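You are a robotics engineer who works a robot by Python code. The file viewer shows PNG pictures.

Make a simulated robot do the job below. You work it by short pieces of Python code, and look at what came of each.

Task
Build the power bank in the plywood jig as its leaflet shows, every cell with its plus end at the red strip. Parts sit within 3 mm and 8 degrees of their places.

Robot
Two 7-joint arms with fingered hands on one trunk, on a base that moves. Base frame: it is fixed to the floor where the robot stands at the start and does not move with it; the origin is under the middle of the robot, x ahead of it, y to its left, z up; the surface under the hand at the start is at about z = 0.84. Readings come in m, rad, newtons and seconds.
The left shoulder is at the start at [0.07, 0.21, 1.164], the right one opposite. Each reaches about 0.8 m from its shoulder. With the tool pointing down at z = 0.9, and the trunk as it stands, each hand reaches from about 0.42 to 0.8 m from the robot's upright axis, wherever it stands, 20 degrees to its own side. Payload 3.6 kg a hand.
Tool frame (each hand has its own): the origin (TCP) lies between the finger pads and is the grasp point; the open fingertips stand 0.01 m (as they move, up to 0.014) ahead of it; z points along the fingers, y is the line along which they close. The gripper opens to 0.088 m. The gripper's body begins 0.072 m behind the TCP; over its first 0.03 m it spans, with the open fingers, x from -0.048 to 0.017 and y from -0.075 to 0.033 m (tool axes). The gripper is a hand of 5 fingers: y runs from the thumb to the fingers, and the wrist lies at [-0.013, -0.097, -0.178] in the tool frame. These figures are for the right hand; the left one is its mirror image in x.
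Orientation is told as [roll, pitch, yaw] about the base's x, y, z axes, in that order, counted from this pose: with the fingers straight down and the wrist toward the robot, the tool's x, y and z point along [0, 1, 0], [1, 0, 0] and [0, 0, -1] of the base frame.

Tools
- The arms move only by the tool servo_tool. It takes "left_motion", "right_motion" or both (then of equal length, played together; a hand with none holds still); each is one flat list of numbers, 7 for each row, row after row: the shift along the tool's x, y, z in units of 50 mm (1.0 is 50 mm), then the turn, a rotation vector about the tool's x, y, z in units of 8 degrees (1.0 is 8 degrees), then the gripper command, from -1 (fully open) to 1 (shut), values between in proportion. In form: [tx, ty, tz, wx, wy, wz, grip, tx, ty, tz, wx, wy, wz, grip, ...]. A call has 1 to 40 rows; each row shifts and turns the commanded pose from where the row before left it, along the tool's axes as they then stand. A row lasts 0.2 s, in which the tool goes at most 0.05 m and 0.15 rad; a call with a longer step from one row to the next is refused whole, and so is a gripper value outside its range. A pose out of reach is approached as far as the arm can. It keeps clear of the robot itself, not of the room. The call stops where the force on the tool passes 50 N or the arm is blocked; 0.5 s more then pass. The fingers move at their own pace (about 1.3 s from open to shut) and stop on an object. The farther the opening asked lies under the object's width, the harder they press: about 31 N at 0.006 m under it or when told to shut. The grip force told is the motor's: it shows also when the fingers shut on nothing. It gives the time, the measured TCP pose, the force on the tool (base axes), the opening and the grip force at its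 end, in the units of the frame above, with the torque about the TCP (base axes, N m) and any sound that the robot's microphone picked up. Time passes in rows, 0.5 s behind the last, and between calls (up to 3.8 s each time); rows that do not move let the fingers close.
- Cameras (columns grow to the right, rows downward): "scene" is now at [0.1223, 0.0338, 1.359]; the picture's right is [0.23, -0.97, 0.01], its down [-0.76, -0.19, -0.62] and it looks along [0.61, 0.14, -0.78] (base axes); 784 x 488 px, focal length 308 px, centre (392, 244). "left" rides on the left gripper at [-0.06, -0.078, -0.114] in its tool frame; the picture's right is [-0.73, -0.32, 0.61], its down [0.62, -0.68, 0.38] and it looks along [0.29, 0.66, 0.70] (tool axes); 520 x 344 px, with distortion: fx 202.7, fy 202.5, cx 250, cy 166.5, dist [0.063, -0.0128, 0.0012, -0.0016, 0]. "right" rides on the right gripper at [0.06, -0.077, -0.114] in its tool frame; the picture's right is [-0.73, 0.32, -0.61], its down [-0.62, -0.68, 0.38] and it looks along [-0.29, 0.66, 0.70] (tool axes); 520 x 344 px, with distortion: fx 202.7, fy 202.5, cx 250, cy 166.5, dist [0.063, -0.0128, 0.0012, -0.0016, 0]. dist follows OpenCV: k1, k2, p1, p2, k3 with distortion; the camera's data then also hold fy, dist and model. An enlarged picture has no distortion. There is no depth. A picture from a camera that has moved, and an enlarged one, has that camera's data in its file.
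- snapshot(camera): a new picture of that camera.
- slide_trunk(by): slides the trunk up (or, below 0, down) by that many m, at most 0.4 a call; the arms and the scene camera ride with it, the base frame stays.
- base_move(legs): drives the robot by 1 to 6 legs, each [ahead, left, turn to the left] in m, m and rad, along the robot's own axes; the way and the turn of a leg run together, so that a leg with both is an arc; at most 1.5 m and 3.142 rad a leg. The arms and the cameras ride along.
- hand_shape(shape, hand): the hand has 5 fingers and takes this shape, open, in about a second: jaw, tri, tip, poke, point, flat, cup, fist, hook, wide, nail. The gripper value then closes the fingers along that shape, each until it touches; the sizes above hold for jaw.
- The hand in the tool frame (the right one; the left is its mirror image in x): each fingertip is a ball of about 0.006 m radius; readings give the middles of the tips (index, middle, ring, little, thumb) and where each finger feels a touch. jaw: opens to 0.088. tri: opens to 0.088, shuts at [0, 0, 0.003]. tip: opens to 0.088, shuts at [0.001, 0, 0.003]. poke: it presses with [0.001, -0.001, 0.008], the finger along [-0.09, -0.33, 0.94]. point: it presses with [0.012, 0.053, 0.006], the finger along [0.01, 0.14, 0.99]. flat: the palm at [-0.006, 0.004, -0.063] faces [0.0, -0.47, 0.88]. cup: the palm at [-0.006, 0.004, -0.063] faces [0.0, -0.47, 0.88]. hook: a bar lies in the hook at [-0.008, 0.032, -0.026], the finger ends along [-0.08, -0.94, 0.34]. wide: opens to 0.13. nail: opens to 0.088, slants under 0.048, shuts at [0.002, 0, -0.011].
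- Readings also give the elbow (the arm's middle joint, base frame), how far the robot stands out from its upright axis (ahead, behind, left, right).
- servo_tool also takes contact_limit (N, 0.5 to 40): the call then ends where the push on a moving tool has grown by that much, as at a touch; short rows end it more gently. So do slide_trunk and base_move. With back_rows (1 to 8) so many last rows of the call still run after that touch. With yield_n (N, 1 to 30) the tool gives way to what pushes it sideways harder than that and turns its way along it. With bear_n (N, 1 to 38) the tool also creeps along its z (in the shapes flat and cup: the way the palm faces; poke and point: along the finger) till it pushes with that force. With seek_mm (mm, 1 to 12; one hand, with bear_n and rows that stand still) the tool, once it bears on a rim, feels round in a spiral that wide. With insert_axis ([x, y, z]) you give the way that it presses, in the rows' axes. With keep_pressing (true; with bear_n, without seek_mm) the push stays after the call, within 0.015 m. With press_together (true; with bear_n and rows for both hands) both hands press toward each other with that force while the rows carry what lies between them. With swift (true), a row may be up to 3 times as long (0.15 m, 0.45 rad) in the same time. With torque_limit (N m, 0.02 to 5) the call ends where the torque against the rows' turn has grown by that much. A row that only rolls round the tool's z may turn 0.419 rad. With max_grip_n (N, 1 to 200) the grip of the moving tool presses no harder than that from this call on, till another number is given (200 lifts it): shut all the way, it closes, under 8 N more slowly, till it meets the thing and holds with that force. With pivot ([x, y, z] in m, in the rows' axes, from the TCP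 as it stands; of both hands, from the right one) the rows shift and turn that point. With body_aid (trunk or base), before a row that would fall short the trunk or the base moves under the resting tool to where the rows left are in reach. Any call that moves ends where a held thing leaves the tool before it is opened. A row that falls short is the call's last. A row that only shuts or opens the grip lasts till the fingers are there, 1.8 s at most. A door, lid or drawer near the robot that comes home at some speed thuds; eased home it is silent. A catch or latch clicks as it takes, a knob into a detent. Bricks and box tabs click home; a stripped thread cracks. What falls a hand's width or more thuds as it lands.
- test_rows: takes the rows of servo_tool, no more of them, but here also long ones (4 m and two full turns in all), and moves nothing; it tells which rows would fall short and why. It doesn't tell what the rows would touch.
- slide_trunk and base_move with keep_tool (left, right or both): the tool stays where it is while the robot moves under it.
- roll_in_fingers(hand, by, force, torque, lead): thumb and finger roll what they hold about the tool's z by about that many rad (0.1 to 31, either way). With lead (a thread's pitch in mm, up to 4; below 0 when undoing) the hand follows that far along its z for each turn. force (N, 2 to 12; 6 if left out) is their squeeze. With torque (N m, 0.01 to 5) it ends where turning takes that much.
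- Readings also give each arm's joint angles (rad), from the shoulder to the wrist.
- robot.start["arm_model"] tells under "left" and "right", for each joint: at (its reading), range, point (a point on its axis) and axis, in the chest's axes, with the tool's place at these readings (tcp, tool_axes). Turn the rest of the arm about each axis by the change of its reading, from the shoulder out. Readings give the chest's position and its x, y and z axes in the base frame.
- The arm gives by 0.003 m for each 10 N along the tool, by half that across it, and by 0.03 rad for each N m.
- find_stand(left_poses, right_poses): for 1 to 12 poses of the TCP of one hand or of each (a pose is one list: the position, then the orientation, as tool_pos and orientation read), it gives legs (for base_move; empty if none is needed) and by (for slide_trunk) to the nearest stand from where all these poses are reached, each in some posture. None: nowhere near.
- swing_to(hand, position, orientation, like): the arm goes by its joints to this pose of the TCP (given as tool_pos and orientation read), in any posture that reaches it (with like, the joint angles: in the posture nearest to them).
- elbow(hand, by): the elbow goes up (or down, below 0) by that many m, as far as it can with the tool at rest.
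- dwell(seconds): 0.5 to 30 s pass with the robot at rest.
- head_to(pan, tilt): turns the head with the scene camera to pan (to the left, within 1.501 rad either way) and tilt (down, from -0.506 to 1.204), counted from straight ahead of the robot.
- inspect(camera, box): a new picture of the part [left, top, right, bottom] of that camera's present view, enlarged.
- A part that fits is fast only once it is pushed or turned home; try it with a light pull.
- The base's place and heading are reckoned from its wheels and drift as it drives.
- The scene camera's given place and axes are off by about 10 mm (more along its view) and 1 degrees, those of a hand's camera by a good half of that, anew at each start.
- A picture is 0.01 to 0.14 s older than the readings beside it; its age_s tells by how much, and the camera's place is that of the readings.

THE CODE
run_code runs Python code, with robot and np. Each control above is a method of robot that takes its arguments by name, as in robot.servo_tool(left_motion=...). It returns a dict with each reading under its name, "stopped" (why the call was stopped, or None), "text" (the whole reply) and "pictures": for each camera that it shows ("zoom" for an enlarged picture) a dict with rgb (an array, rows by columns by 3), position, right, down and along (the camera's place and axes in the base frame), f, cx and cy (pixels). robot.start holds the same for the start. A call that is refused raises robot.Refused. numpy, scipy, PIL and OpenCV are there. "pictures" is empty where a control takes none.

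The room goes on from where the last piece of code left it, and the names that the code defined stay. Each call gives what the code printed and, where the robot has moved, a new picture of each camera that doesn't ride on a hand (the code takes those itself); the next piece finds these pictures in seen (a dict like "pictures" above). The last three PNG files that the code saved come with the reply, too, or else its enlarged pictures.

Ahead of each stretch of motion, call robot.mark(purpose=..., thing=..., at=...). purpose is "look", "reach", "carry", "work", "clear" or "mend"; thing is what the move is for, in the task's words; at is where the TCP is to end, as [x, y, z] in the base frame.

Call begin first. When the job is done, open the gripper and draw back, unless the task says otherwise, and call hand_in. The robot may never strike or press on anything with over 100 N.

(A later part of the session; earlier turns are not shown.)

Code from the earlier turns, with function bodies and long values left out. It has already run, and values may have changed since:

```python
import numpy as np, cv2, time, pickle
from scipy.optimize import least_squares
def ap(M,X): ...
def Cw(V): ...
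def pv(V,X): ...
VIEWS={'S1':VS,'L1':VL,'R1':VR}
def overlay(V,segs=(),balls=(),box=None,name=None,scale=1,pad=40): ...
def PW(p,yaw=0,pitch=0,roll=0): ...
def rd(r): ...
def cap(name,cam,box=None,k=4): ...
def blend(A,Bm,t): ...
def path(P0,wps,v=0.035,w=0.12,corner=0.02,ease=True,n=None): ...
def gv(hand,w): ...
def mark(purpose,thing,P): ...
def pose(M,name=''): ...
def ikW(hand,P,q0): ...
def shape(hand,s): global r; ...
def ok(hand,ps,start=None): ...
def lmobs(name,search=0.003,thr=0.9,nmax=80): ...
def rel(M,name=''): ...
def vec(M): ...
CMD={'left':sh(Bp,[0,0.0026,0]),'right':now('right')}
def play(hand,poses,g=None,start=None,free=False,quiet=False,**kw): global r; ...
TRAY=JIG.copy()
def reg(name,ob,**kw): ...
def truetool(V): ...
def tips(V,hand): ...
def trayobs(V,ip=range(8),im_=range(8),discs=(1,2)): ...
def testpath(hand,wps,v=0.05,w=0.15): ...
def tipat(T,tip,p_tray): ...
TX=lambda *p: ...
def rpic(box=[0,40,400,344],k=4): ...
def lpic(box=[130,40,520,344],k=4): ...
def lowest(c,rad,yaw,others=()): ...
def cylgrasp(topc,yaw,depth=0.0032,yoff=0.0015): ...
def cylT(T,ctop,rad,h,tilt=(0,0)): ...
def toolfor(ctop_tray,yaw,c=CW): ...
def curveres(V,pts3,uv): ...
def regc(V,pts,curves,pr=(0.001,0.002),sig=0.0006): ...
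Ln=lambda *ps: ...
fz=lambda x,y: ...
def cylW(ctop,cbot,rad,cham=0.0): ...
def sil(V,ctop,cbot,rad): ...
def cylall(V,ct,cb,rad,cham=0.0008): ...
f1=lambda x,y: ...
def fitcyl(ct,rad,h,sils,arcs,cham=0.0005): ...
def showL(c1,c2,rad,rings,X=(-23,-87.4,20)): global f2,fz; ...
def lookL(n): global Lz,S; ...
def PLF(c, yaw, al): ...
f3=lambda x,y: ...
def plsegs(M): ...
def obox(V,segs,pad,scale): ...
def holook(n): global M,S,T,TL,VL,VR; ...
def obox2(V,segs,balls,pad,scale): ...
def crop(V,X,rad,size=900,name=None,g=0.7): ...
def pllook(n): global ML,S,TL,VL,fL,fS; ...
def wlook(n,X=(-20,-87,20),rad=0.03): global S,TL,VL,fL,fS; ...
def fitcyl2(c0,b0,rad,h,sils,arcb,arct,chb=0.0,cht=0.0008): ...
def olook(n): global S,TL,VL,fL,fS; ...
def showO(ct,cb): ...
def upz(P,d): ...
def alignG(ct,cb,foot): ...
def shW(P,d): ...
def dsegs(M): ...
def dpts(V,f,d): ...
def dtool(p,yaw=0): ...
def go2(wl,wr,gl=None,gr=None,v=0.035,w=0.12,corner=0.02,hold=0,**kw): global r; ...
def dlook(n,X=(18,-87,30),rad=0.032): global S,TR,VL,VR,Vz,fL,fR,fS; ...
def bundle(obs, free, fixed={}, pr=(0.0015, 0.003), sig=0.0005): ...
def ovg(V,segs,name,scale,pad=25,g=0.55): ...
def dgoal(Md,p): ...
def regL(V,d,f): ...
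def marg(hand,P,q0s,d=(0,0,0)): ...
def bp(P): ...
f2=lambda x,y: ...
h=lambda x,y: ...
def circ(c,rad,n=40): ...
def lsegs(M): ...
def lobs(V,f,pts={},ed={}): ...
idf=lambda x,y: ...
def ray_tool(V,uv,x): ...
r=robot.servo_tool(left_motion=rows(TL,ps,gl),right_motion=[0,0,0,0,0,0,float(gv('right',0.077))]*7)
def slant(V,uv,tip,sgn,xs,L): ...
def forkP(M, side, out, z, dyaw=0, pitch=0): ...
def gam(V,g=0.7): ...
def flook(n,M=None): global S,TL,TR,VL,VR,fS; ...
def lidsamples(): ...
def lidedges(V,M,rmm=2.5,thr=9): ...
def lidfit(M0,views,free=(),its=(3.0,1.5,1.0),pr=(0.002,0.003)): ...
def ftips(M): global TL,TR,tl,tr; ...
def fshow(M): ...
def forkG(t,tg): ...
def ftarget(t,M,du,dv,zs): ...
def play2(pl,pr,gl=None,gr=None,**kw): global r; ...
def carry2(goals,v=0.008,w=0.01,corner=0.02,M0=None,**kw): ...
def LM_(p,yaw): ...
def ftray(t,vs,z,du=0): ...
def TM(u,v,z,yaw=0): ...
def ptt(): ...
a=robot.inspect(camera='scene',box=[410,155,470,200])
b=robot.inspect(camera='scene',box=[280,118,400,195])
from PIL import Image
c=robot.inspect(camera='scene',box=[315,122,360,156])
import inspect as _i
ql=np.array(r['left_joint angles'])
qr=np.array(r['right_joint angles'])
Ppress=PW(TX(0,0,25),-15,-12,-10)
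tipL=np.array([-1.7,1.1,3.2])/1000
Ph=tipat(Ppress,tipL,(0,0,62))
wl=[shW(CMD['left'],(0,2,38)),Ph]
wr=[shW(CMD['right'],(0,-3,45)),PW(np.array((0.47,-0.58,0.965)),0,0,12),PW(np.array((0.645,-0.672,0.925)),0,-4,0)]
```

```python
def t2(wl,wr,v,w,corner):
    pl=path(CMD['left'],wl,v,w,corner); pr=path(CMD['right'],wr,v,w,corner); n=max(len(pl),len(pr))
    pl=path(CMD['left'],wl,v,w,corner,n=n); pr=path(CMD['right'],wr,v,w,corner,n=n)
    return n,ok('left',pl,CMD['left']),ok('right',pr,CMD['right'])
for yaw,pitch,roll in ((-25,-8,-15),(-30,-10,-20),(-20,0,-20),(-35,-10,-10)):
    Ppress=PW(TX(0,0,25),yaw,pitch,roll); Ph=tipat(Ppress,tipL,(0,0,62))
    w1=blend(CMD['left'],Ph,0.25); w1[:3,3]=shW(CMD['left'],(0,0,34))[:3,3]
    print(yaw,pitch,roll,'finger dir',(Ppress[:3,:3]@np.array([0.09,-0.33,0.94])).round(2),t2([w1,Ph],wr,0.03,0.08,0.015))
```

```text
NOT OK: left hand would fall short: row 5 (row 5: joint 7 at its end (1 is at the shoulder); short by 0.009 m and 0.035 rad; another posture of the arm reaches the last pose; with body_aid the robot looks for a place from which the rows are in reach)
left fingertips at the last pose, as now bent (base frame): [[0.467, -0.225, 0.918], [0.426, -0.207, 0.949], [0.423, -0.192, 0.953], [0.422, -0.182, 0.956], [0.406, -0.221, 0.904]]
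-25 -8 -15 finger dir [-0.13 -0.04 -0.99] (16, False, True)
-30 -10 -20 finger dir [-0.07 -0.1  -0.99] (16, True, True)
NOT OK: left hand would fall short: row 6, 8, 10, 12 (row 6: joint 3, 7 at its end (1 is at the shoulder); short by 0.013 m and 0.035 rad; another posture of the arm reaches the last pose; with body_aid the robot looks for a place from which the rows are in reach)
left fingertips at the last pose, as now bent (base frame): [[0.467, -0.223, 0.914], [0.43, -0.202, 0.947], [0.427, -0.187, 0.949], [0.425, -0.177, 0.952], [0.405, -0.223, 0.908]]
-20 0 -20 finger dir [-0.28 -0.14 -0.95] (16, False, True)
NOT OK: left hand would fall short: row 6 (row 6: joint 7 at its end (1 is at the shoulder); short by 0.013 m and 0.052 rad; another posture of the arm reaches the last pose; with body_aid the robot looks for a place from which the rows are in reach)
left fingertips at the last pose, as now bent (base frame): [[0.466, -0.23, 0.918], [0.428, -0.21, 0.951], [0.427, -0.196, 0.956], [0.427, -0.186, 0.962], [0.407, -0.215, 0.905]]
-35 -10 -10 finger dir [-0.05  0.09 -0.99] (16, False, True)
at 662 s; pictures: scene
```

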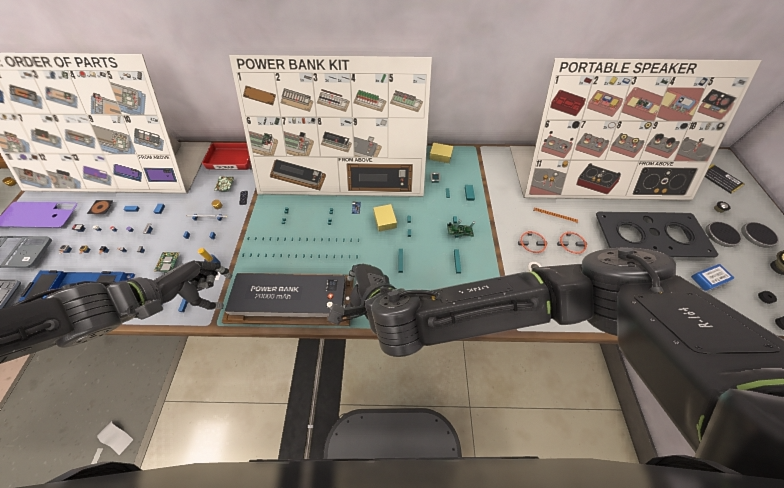

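```python
Ppress=PW(TX(0,0,25),-30,-10,-20); Ph=tipat(Ppress,tipL,(0,0,62))
w1=blend(CMD['left'],Ph,0.25); w1[:3,3]=shW(CMD['left'],(0,0,34))[:3,3]
mark('reach','lid',tipat(Ppress,tipL,(0,0,31)))
go2([w1,Ph],wr,v=0.03,w=0.08,corner=0.015)
shape('left','poke')
VL=lpic(); TL=truetool(VL); print('tips',np.round(ap(np.linalg.inv(TRAY),tips(VL,'left'))*1000,1).tolist())
Image.fromarray(np.array(gam(VL))).resize((1040,810)).save('a.png')
VR=rpic(box=[0,0,520,344],k=3); Image.fromarray(np.array(gam(VR))).resize((1300,860)).save('b.png')
```

```text
left at [ 348.3 -349.9  914.8] rpy [-13.3 -18.1 -25.8] w 47.9 f 0.1 F [ 0.4 -0.   0.8] err [ 0.4 -0.6 -0.1] mm [-0.14  0.2   0.25] deg | stopped: None
    left joints allow a turn about the tool's z of: [0.175, -1.745]
    right joints allow a turn about the tool's z of: [1.222, -0.524]
right at [ 644.9 -671.6  926.5] rpy [ 0.3 -3.8 -0.2] w 51.4 f 0.2 F [0.  0.3 0.9] err [-0.1  0.4  1.5] mm [ 0.34  0.18 -0.18] deg | stopped: None
    left joints allow a turn about the tool's z of: [0.175, -1.745]
    right joints allow a turn about the tool's z of: [1.222, -0.524]
poke 0.0002 [[-0.0024, 0.0036, 0.0027], [0.0078, -0.0035, -0.0371], [0.0203, -0.0062, -0.0438], [0.0316, -0.0069, -0.0476], [-0.0085, 0.0016, -0.0319]]
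reg L183 76 mrad med 0.24 max 3.66 dx [ 0.2 -0.5  1.  -1.5 -0.5  0.1]
L183
tips [[2.6, -2.8, 62.0], [-5.4, 22.1, 94.4], [-2.7, 36.0, 97.1], [1.5, 47.2, 97.9], [-8.0, 4.4, 94.7]]
reg R184 12 mrad med 0.33 max 1.01 dx [ 0.1  0.6  1.1  0.6 -1.  -0.6]
R184
at 667 s; pictures: scene, a.png, b.png
```

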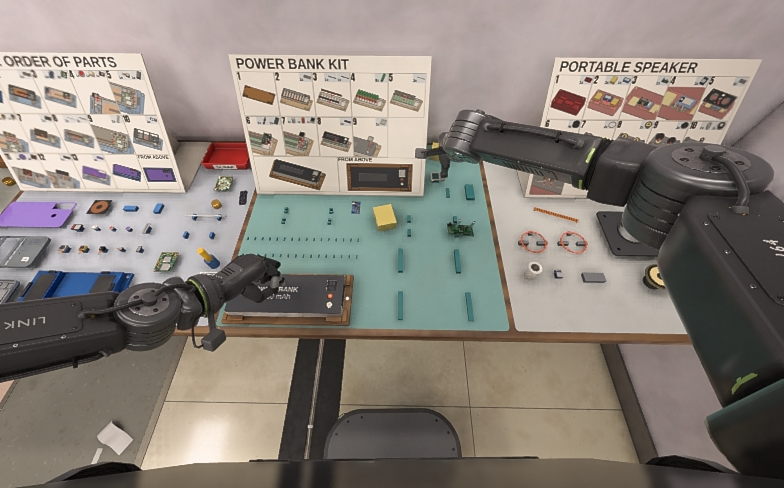

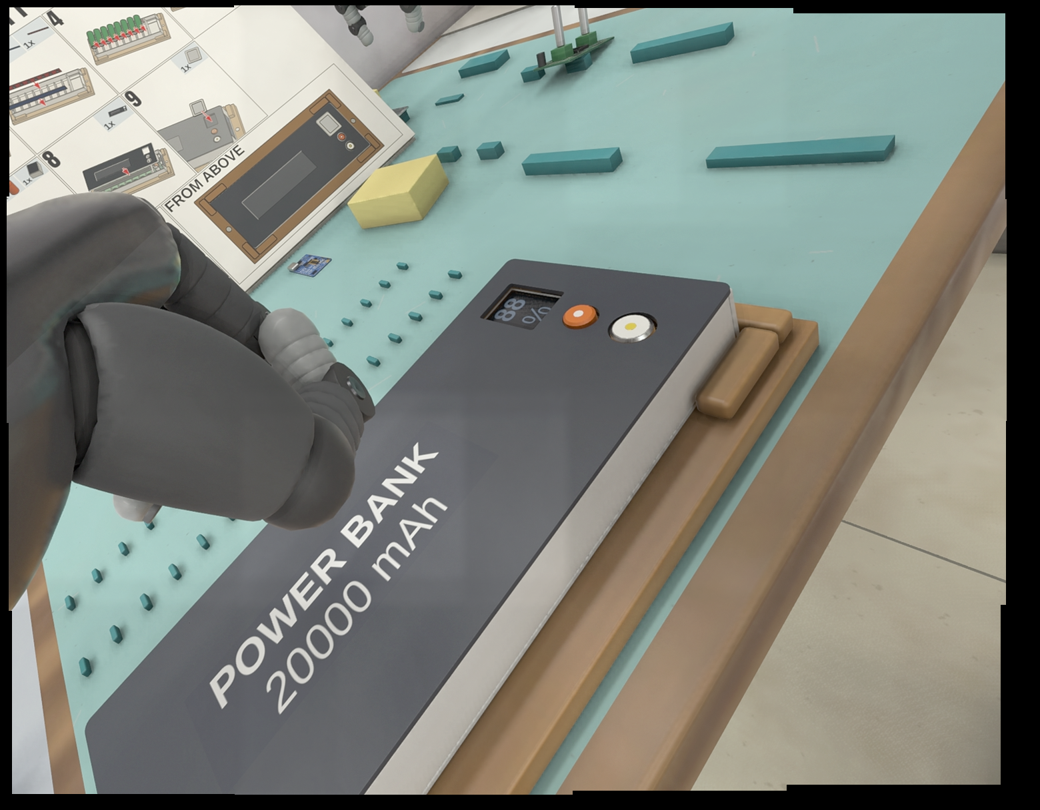

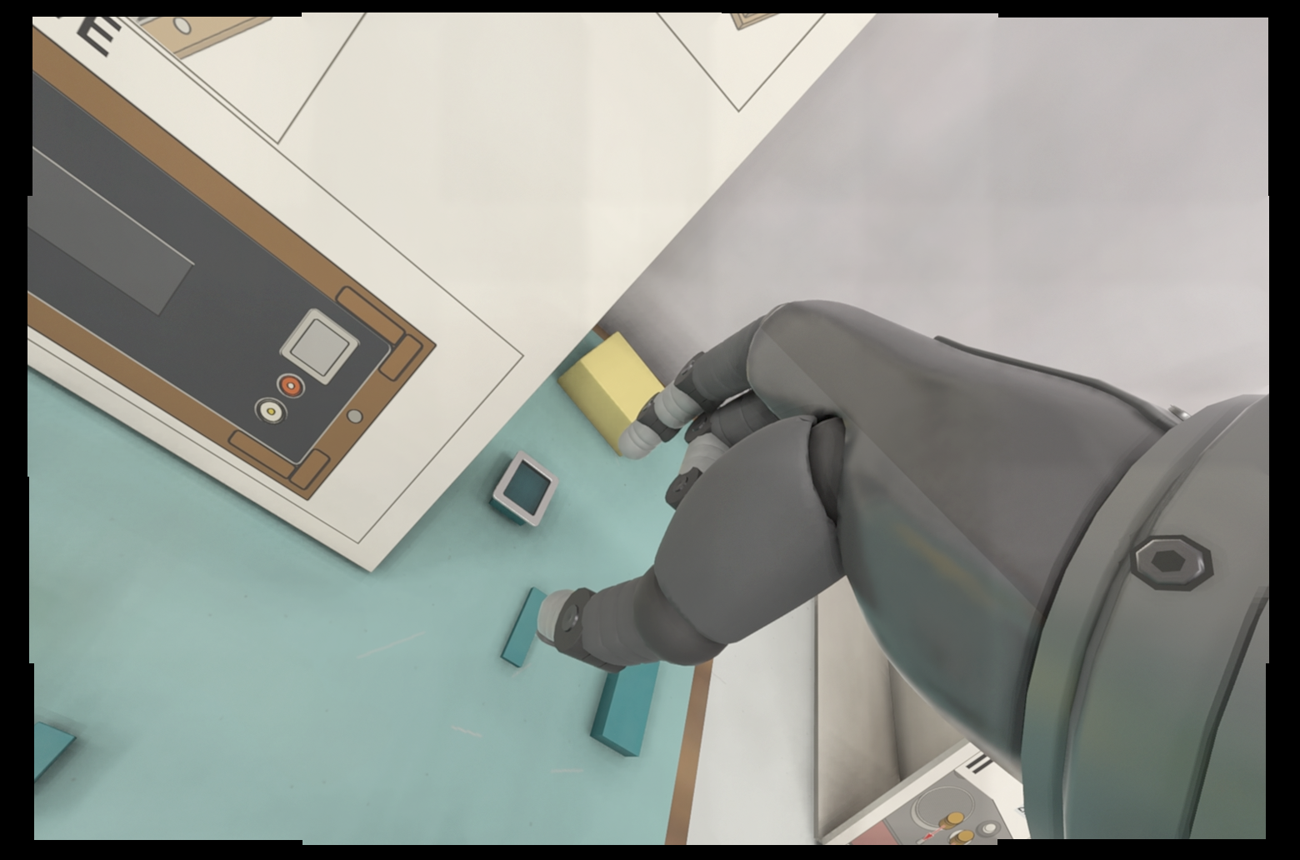

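```python
mark('work','lid',shW(CMD['left'],(-2,2,-32)))
P1=shW(CMD['left'],(-2,2,-26))
ps=path(CMD['left'],[P1],0.007,0.1,0.01)+[shW(P1,(0,0,-0.8*i)) for i in range(1,17)]
print(len(ps),ok('left',ps,CMD['left']))
play('left',ps,contact_limit=14,max_grip_n=200)
print(r['text'])
```

```text
22 True
left at [ 345.6 -347.1  882.3] rpy [-13.3 -18.3 -25.8] w 0.2 f 0.0 F [-1.1 -0.7  2.4] err [-0.2  0.2  6.2] mm [-0.29  0.01  0.23] deg | stopped: stopped in row 22 (left hand): the force on the tool changed by as much as was asked; the commanded pose now lies on the row's line, as far along as the tool got
    left_touch: [[0.0024, 0.0017, 0.008], -, -, -, -]
    left joints allow a turn about the tool's z of: [0.0, -1.745]
    heard: snap
    stopped in row 22 (left hand): the force on the tool changed by as much as was asked; the commanded pose now lies on the row's line, as far along as the tool got
time_s: 672.0
left_tool_pos: [0.434, -0.2197, 0.8817]
left_orientation: [-0.233, -0.319, -0.12]
left_ft_force: [-0.8, -1.0, 2.4]
left_wrist_torque: [0.04, 0.01, 0.03]
left_width: 0.0002
left_finger_force: 0.0
left_shape: poke
left_fingertips: [[-0.0018, 0.0003, 0.0017], [0.0071, -0.0029, -0.0396], [0.0208, -0.0061, -0.0462], [0.0305, -0.0069, -0.0526], [-0.0047, -0.0031, -0.0341]]
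left_touch: [[0.0024, 0.0017, 0.008], -, -, -, -]
left_joint angles: [1.082, 1.328, -2.021, 2.112, -0.883, -0.316, 2.236]
left_elbow: [0.1169, -0.0264, 1.2086]
right_tool_pos: [0.8224, -0.4297, 0.9256]
right_orientation: [0.004, -0.068, 0.328]
right_ft_force: [0.0, 0.3, 0.6]
right_wrist_torque: [0.03, -0.01, -0.01]
right_width: 0.0514
right_finger_force: 0.0
right_shape: tip
right_fingertips: [[-0.0009, 0.0316, 0.0042], [-0.0063, -0.0029, -0.0408], [-0.0211, -0.0068, -0.0475], [-0.0299, -0.007, -0.0523], [-0.0005, -0.0316, 0.002]]
right_joint angles: [1.312, 0.428, -1.707, 1.196, 0.744, -0.859, 1.189]
right_elbow: [0.5884, -0.7233, 1.1902]
left joints allow a turn about the tool's z of: [0.0, -1.745]
trunk travel left (down, up): [-0.804, 0.136]
robot x, y, heading: [0.1482, -0.5532, 0.358]
stands out: [0.719, 0.267, 0.573, 0.381]
chest position: [0.1514, -0.5492, 1.2688]
chest axes: [[0.938, 0.3465, -0.0025], [-0.3465, 0.938, -0.0008], [0.0021, 0.0016, 1.0]]
head pan, tilt: [0.0, 1.002]
heard: snap
stopped in row 22 (left hand): the force on the tool changed by as much as was asked; the commanded pose now lies on the row's line, as far along as the tool got
at 672 s; pictures: scene
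```

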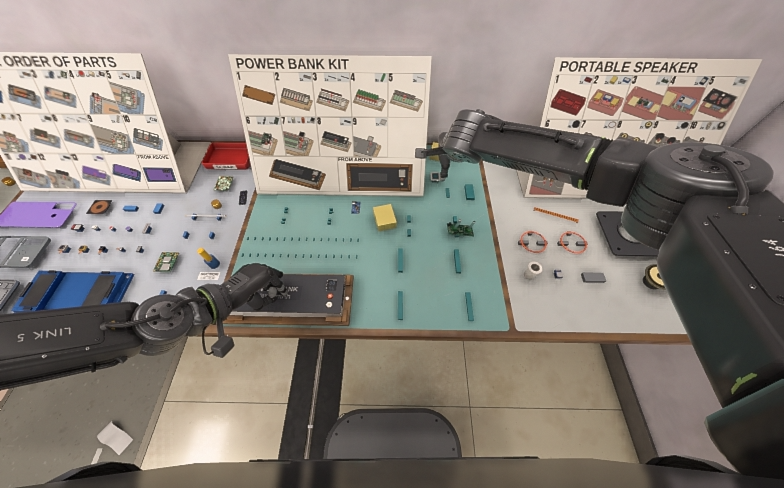

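```python
VL=lpic(); S=cap('S150','scene',[190,140,520,335],6); reg('S150',lmobs('S150')+trayobs(S,(),(),(1,2)))
ML=lidfit(TM(0,0,25),[S,VL],free=[VL],its=(3,2,1)); rel(ML)
VRz=cap('Rz185','right',[170,160,260,240],6); VRz['dx']=VR['dx'].copy()
XB=np.array((0.68,-0.668,0.854))
fR=crop(VRz,XB,0.03,size=1000,name='a.png'); fS=crop(S,XB,0.03,size=1000,name='b.png')
print([n for n in VIEWS][-40:])
```

```text
reg L185 63 mrad med 0.20 max 2.69 dx [ 0.3 -0.5  0.7 -0.4  2.   0. ]
L185
reg S150 142 mrad med 0.09 max 1.94 dx [ 0.7 -0.1  0.7 -0.9 -0.1 -0.4]
lidfit n [89, 91] median res 0.07 mm [[-0.0, -2.4, -1.2, -1.9, 0.9, 0.5]]
 in tray [-1.6 -0.5 27.9] rpy [ 0.22 -0.    0.26]
['L160', 'S138', 'L161', 'R162', 'S139', 'L163', 'R164', 'S140', 'L165', 'R166', 'S141', 'L167', 'R168', 'S142', 'L169', 'R170', 'S143', 'L171', 'R172', 'S144', 'L173', 'R174', 'S145', 'L175', 'R176', 'S146', 'L177', 'R178', 'S147', 'L179', 'R180', 'S148', 'L181', 'R182', 'S149', 'L183', 'R184', 'L185', 'S150', 'Rz185']
at 672 s; pictures: a.png, b.png
```

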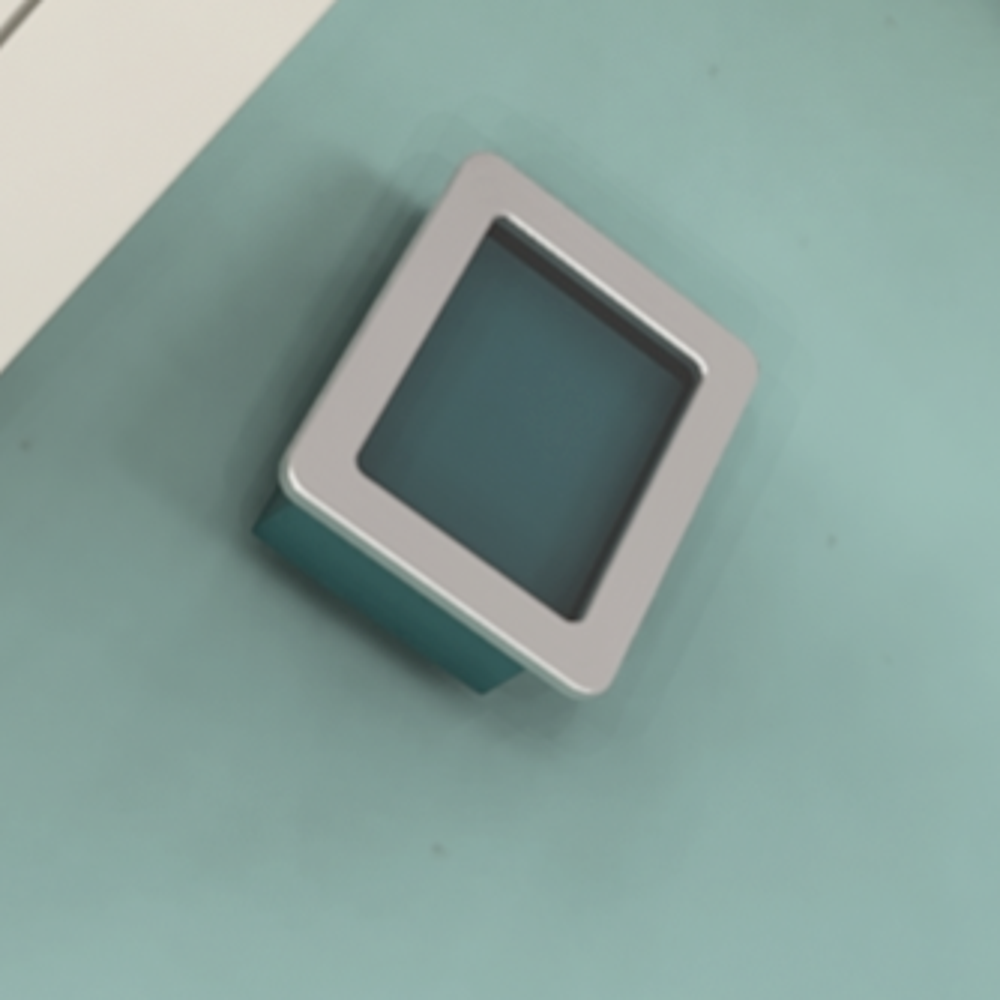

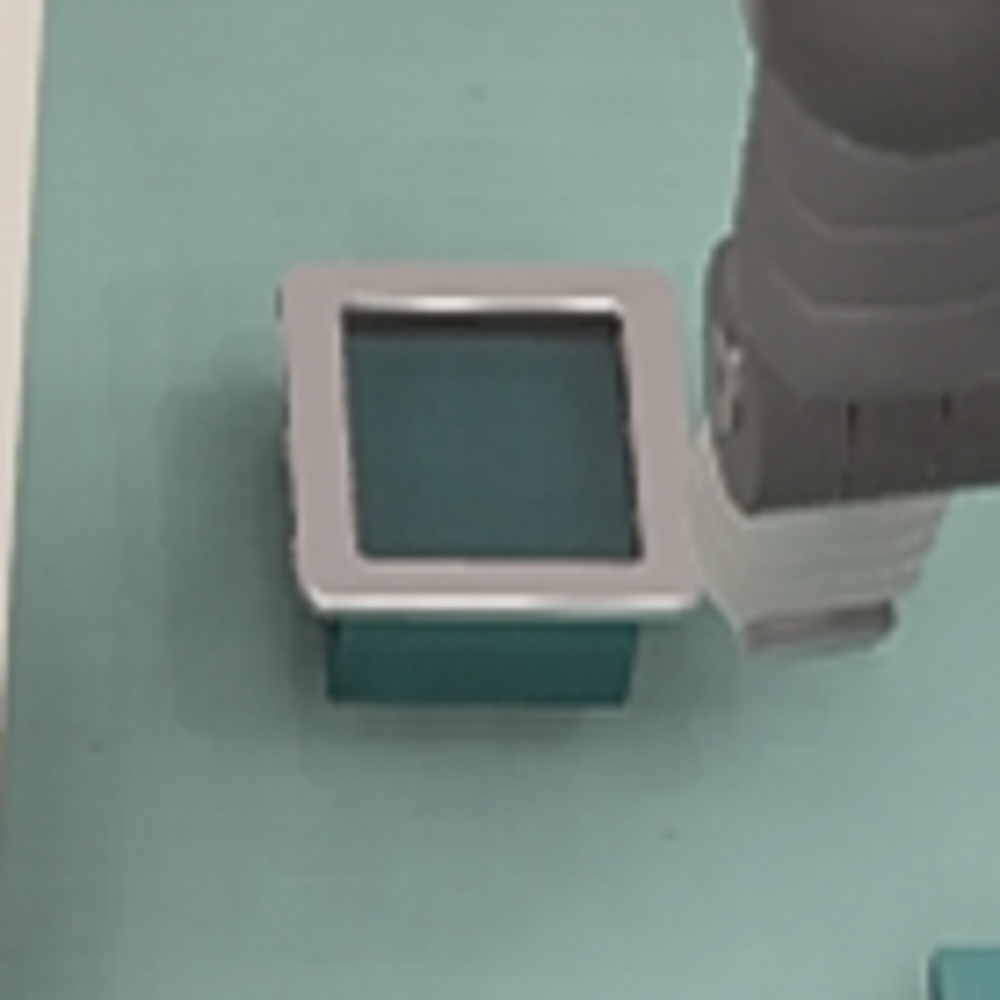

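```python
reg('L185',lmobs('L185')+trayobs(VL,(),(),(1,2)))
ML=lidfit(TM(0,0,25),[S,VL],free=[],its=(1.5,1)); rel(ML); 
for V,nm in ((VL,'a.png'),(S,'b.png')):
    V2=dict(V); V2['img']=np.array(gam(V)); overlay(V2,segs=lsegs(ML),scale=1.2 if V is VL else 2,pad=70,name=nm)
print(np.round(ap(np.linalg.inv(TRAY),tips(VL,'left'))*1000,1)[0])
```

```text
reg L185 62 mrad med 0.24 max 2.73 dx [ 0.3 -0.4  0.7 -0.2  2.   0.1]
lidfit n [90, 89] median res 0.09 mm []
 in tray [-0.6 -0.1 25.5] rpy [ 0.17 -0.08  0.25]
[-1.1  1.  30.3]
at 672 s; pictures: a.png, b.png
```

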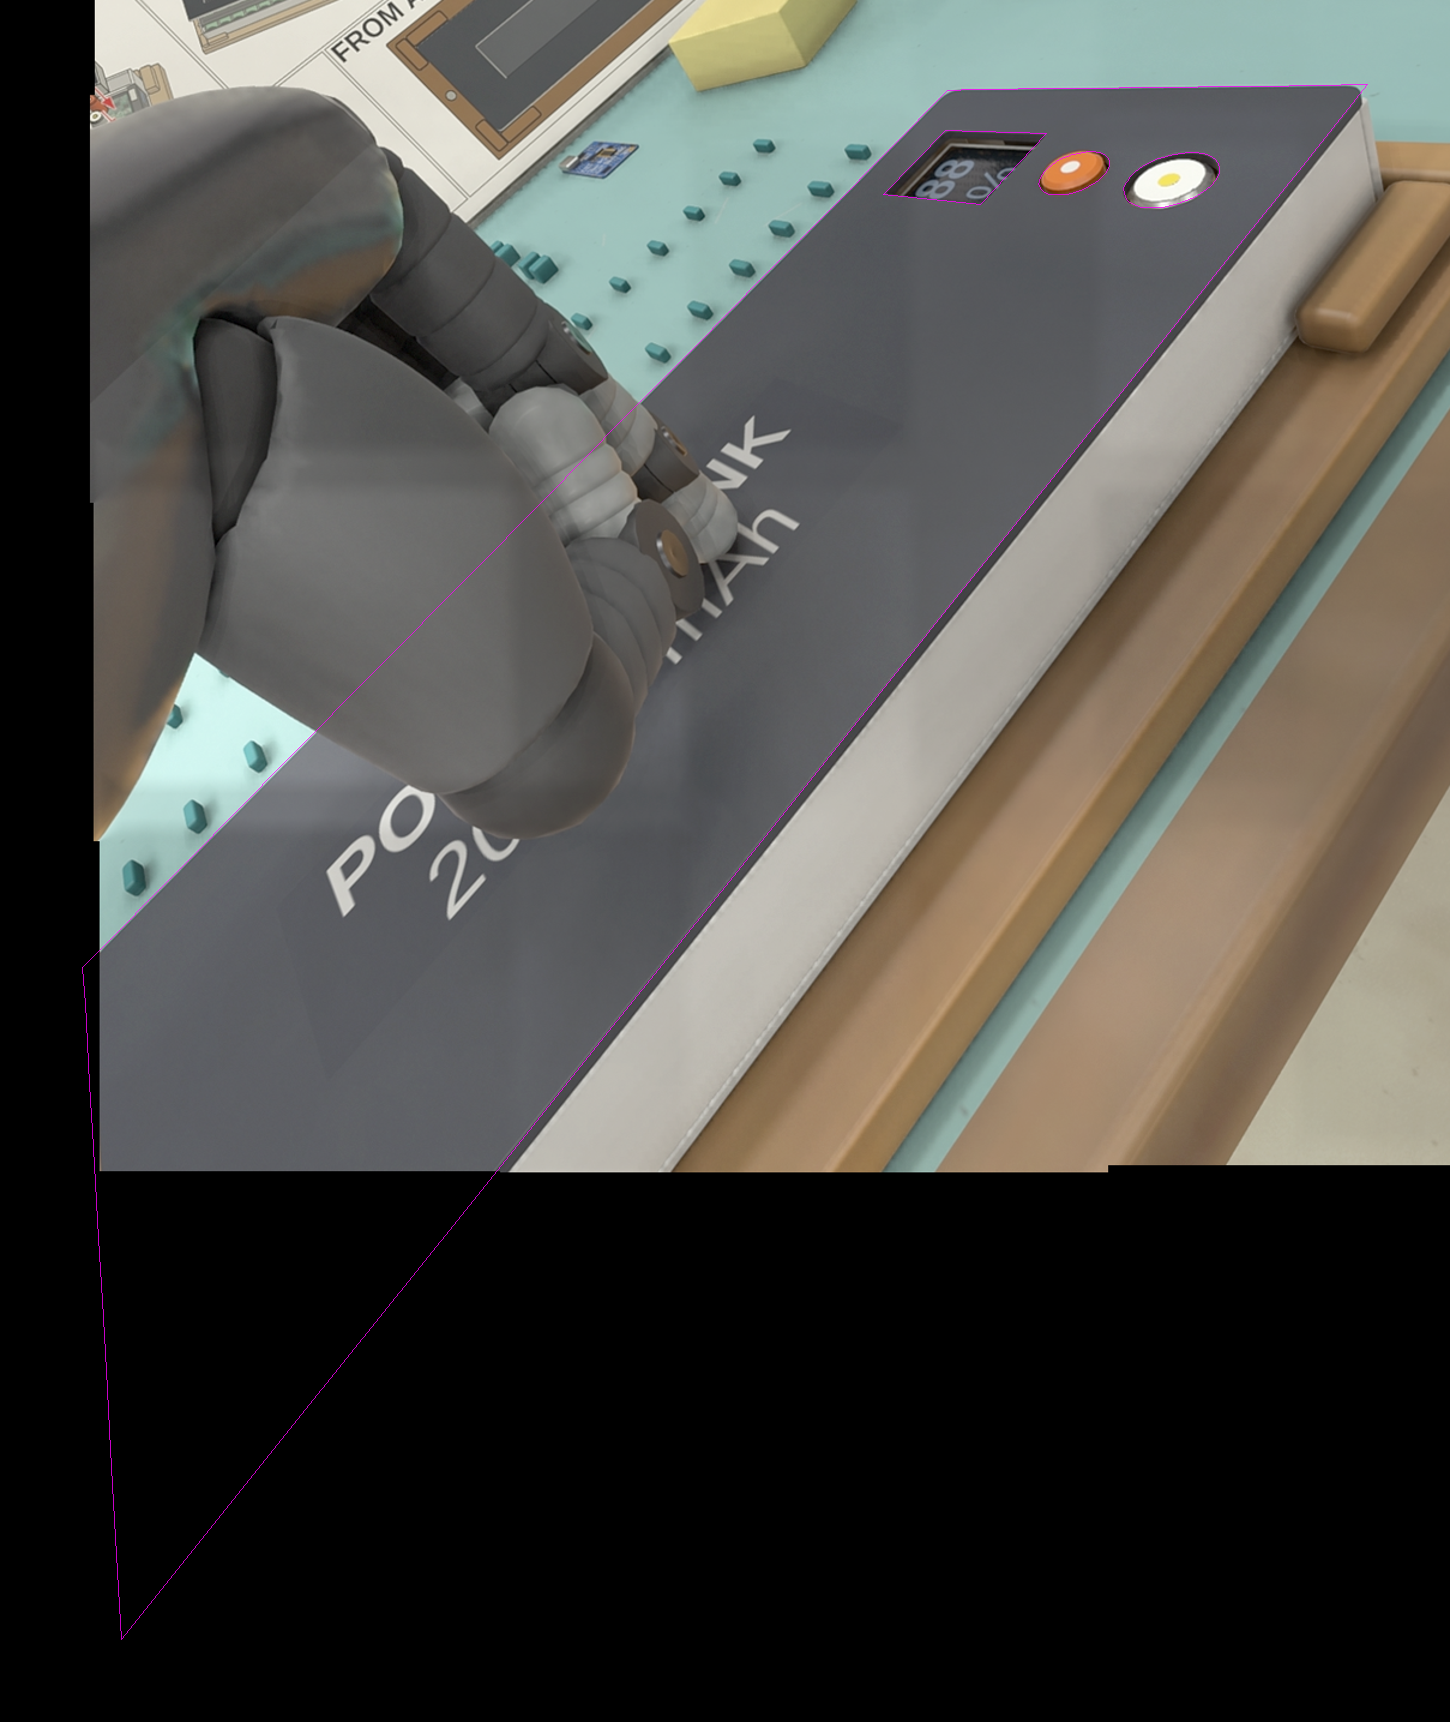

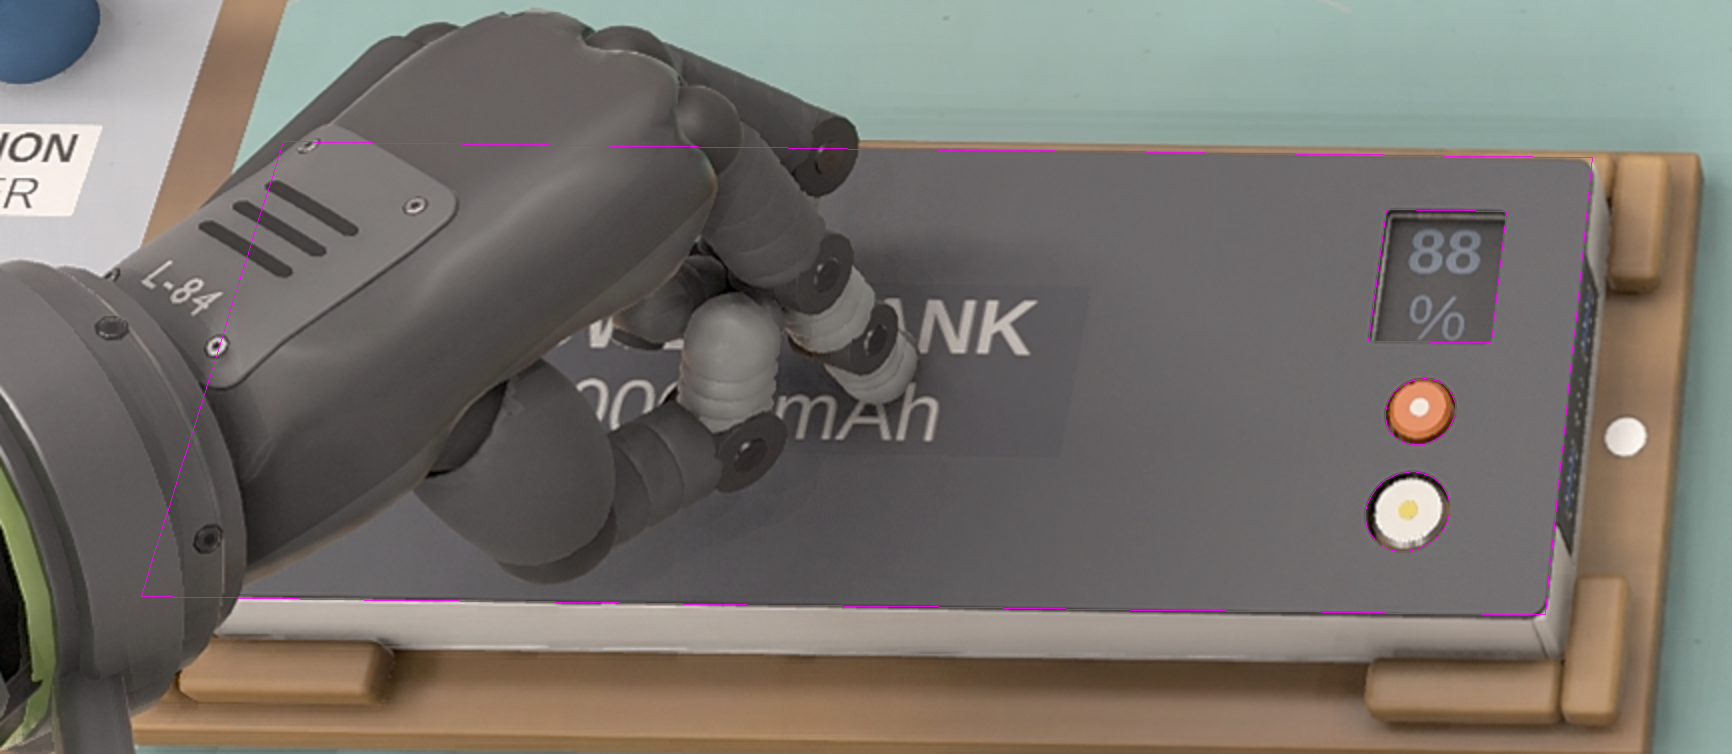

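```python
cR=[(500,213),(708,371),(578,627),(352,463)]; cS=[(341,304),(622,306),(645,562),(355,561)]
def tri2(obs):
    s=least_squares(lambda X:np.concatenate([(pv(V,X)-uv)/V['K'][0,0]*1000 for V,uv in obs]),XB,x_scale=1e-3); return s.x,np.abs(s.fun).max()
Xs=[]
for a,b in zip(cR,cS):
    X,e=tri2([(VRz,fR(*a)),(S,fS(*b))]); Xs.append(X); print((X*1000).round(1),round(e,2))
Xs=np.array(Xs); XB=Xs.mean(0); print(XB, [round(np.linalg.norm(Xs[i]-Xs[(i+1)%4])*1000,1) for i in range(4)])
cand=[]
for n,V in VIEWS.items():
    try:
        C=Cw(V); Xc=ap(np.linalg.inv(C),XB)
        if Xc[2]<=0: continue
        p=pv(V,XB); h,w=V['img'].shape[:2]
        if 20<p[0]<w-20 and 20<p[1]<h-20 and V['img'][int(p[1]),int(p[0])].sum()>0:
            d=C[:3,3]-XB; cand.append((round(float(np.degrees(np.arcsin(d[2]/np.linalg.norm(d)))),1),round(float(V['K'][0,0]/Xc[2]/1000),1),n))
    except Exception as e: pass
print(sorted(cand)[:60])
```

```text
[ 698.  -659.5  852.5] 0.16
[ 697.4 -676.2  853.2] 0.13
[ 677.  -676.3  852.6] 0.07
[ 677.4 -659.3  852.1] 0.32
[ 0.6874 -0.6678  0.8526] [np.float64(16.8), np.float64(20.4), np.float64(16.9), np.float64(20.6)]
[(9.8, 1.4, 'R30'), (10.2, 1.4, 'R29'), (10.8, 1.4, 'R34'), (11.1, 1.4, 'R32'), (11.1, 1.4, 'R33'), (11.5, 1.4, 'R31'), (12.0, 2.1, 'R125'), (12.1, 1.6, 'L185'), (12.3, 2.1, 'R124'), (12.6, 1.9, 'L134'), (12.6, 1.9, 'L135'), (12.8, 1.9, 'L132'), (13.1, 1.4, 'R28'), (13.6, 2.0, 'R126'), (14.4, 1.5, 'L128'), (14.4, 1.8, 'L130'), (14.7, 2.0, 'R123'), (15.2, 1.6, 'L15'), (15.3, 1.5, 'L183'), (17.3, 1.5, 'Lf126'), (17.3, 2.3, 'Ll126'), (17.6, 2.6, 'L156'), (18.5, 1.6, 'R182'), (18.6, 2.6, 'L158'), (18.7, 1.6, 'R178'), (18.7, 1.6, 'R180'), (18.7, 2.6, 'L157'), (18.8, 2.7, 'L160'), (18.9, 1.5, 'R176'), (18.9, 2.7, 'L149'), (18.9, 2.7, 'L150'),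 (19.0, 2.7, 'L151'), (19.3, 2.5, 'L155'), (19.5, 2.5, 'L167'), (19.8, 2.5, 'L159'), (19.9, 2.6, 'R36'), (20.7, 2.5, 'L169'), (20.7, 3.5, 'R106'), (20.8, 3.5, 'R105'), (21.1, 1.9, 'R164'), (21.1, 1.9, 'R166'), (21.3, 2.6, 'R37'), (21.4, 2.6, 'L152'), (21.6, 2.6, 'L153'), (21.7, 2.7, 'L154'), (21.9, 1.9, 'R168'), (22.4, 1.8, 'R162'), (22.8, 3.4, 'R104'), (23.1, 1.9, 'R170'), (23.3, 3.4, 'R107'), (23.4, 2.6, 'L148'), (23.4, 3.4, 'R108'), (24.8, 4.1, 'R142'), (25.2, 1.7, 'R172'), (26.0, 1.7, 'S46'), (27.3, 3.9, 'R141'), (29.9, 3.7, 'R143'), (29.9, 5.6, 'Rz121'), (31.8, 1.5, 'R35'), (35.9, 3.4, 'R117')]
at 672 s; pictures: none, as the robot has not moved
```

```python
ims=[]
for n in ['R125','R126','L156','L160','R106','R105','R142','R141','Rz121']:
    crop(VIEWS[n],XB-np.array([0,0,0.003]),0.024,size=450,name='t.png'); ims.append(Image.open('t.png').copy())
G=Image.new('RGB',(1350,1350))
for i,I in enumerate(ims): G.paste(I,((i%3)*450,(i//3)*450))
G.save('a.png')
def bsegs(M):
    R=lambda a,b,z:ap(M,np.array([[a,b,z],[a,-b,z],[-a,-b,z],[-a,b,z],[a,b,z]])/1000)
    return [R(10.25,8.45,0),R(13.85,12.05,0),R(13.85,12.05,-1.5)]
MB=LM_(XB*1000,-0.5)
for V,nm in ((VRz,'b.png'),(S,'c.png')):
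    V2=dict(V); V2['img']=np.array(gam(V)); overlay(V2,segs=bsegs(MB),scale=4 if V is VRz else 7,pad=30,name=nm)
```

```text
at 672 s; pictures: a.png, b.png, c.png
```

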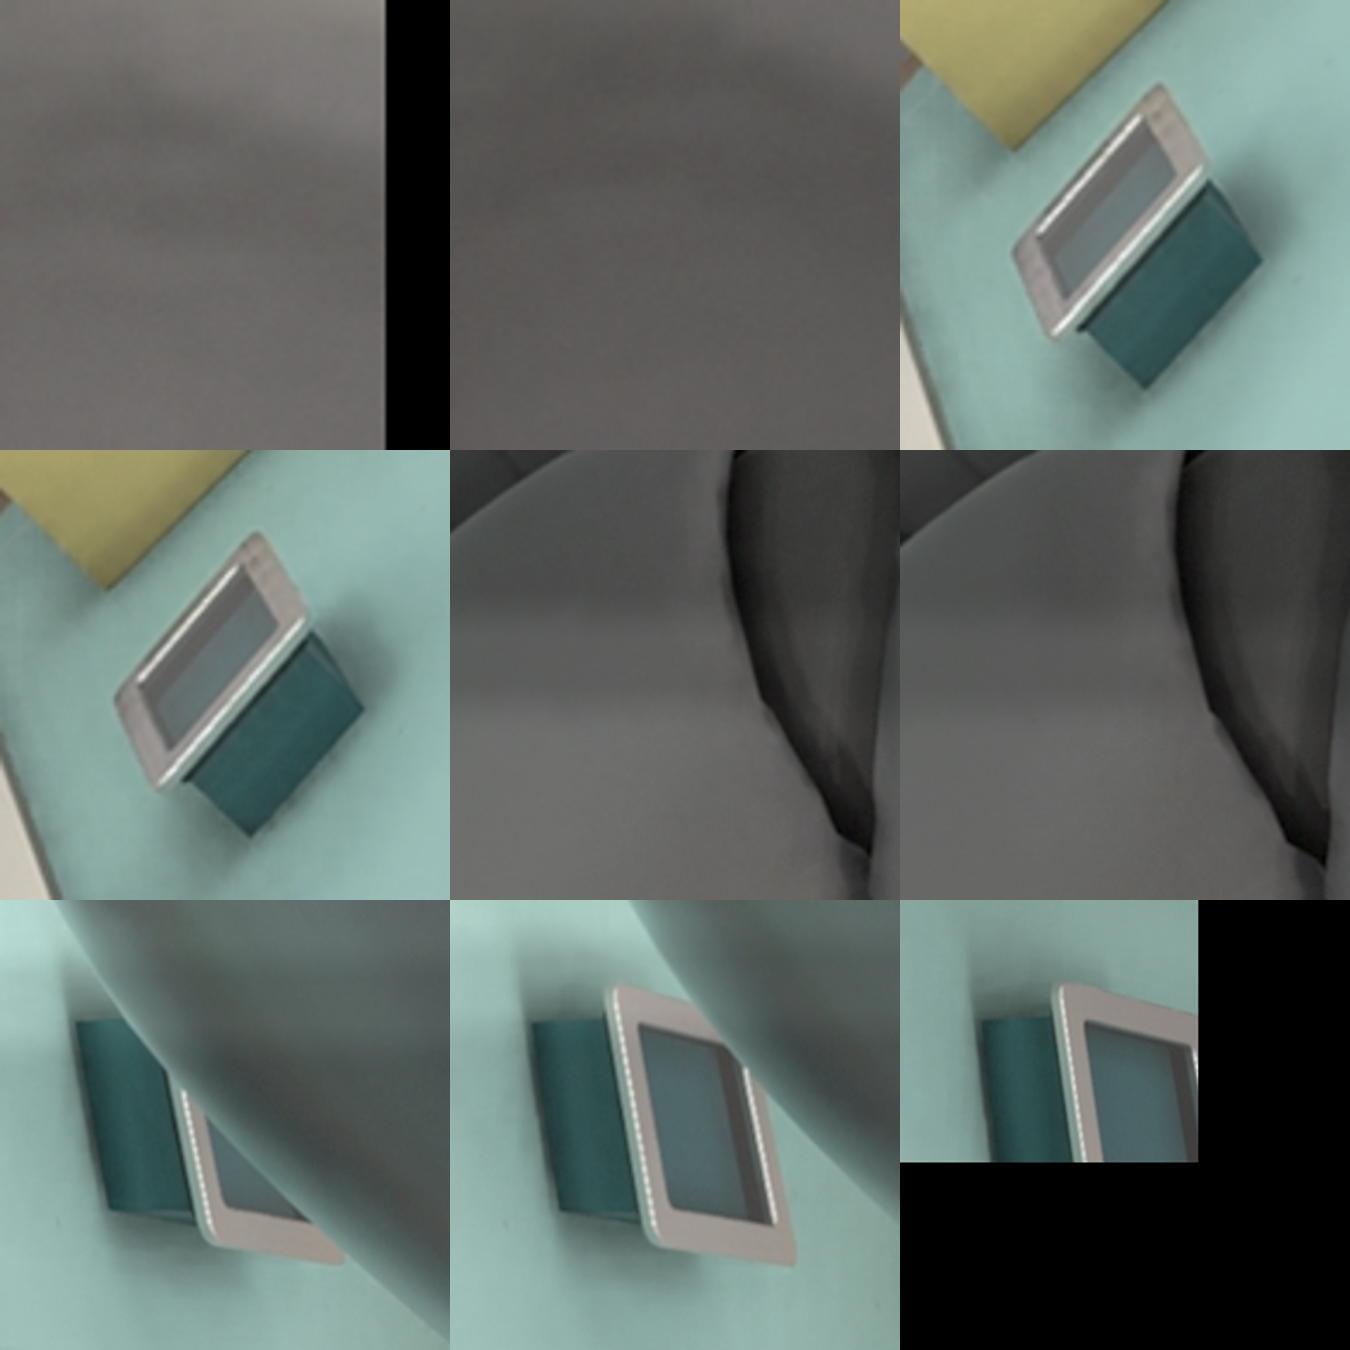

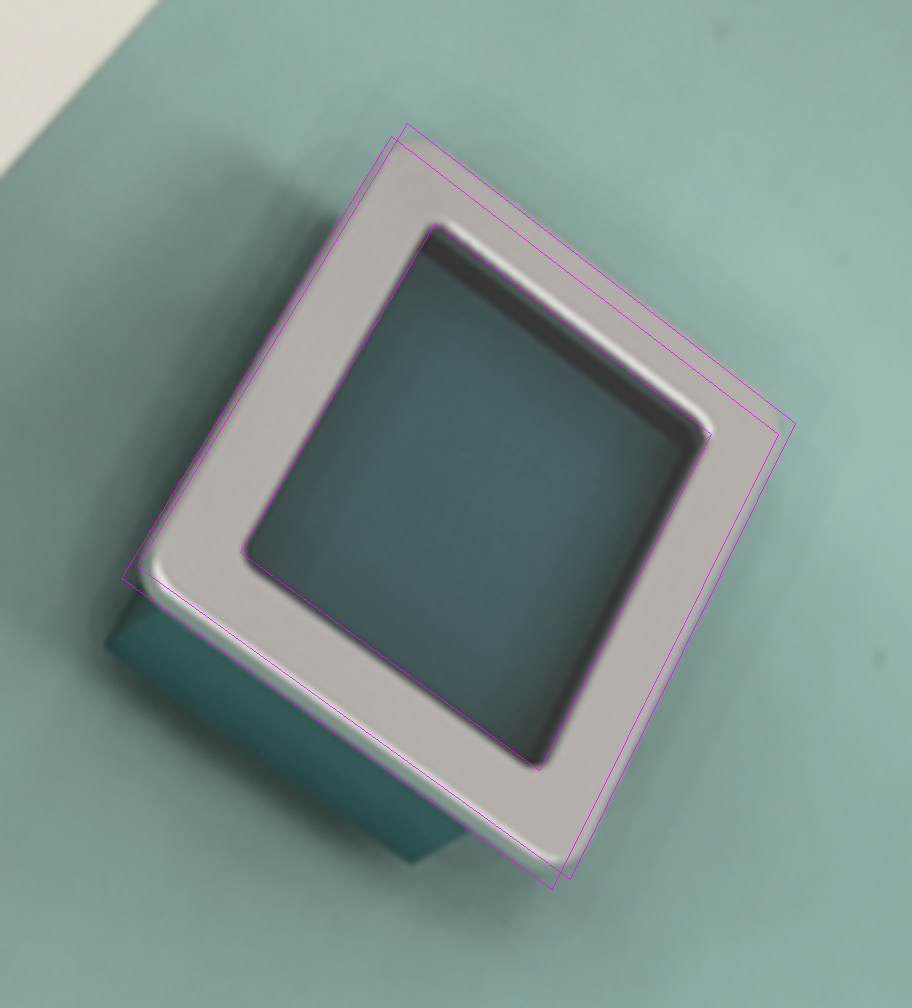

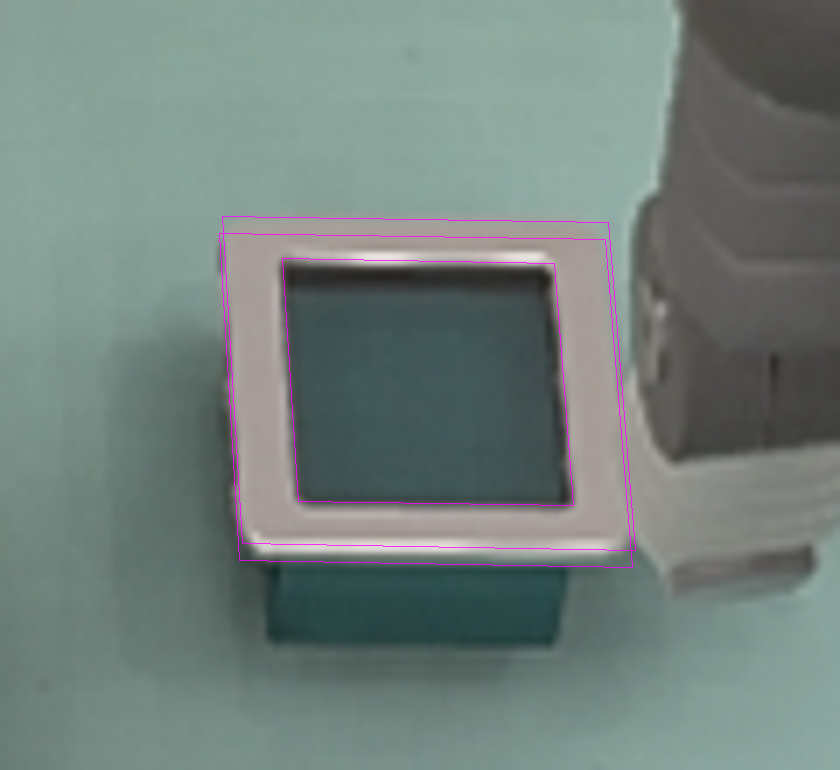

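```python
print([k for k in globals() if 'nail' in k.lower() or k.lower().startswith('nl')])
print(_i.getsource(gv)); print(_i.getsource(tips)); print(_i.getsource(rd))
for n,V in VIEWS.items():
    d=V.get('rd',{})
    if n[0]=='R' and d.get('right_shape')=='nail':
        print(n,round(d['right_width']*1000,1),(np.array(d['right_fingertips'])[[0,4]]*1000).round(1).tolist(),d.get('right_finger_force'))
```

```text
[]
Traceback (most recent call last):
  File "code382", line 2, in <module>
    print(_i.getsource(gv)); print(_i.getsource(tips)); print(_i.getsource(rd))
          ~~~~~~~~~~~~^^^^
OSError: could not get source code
at 672 s; pictures: none, as the robot has not moved
```

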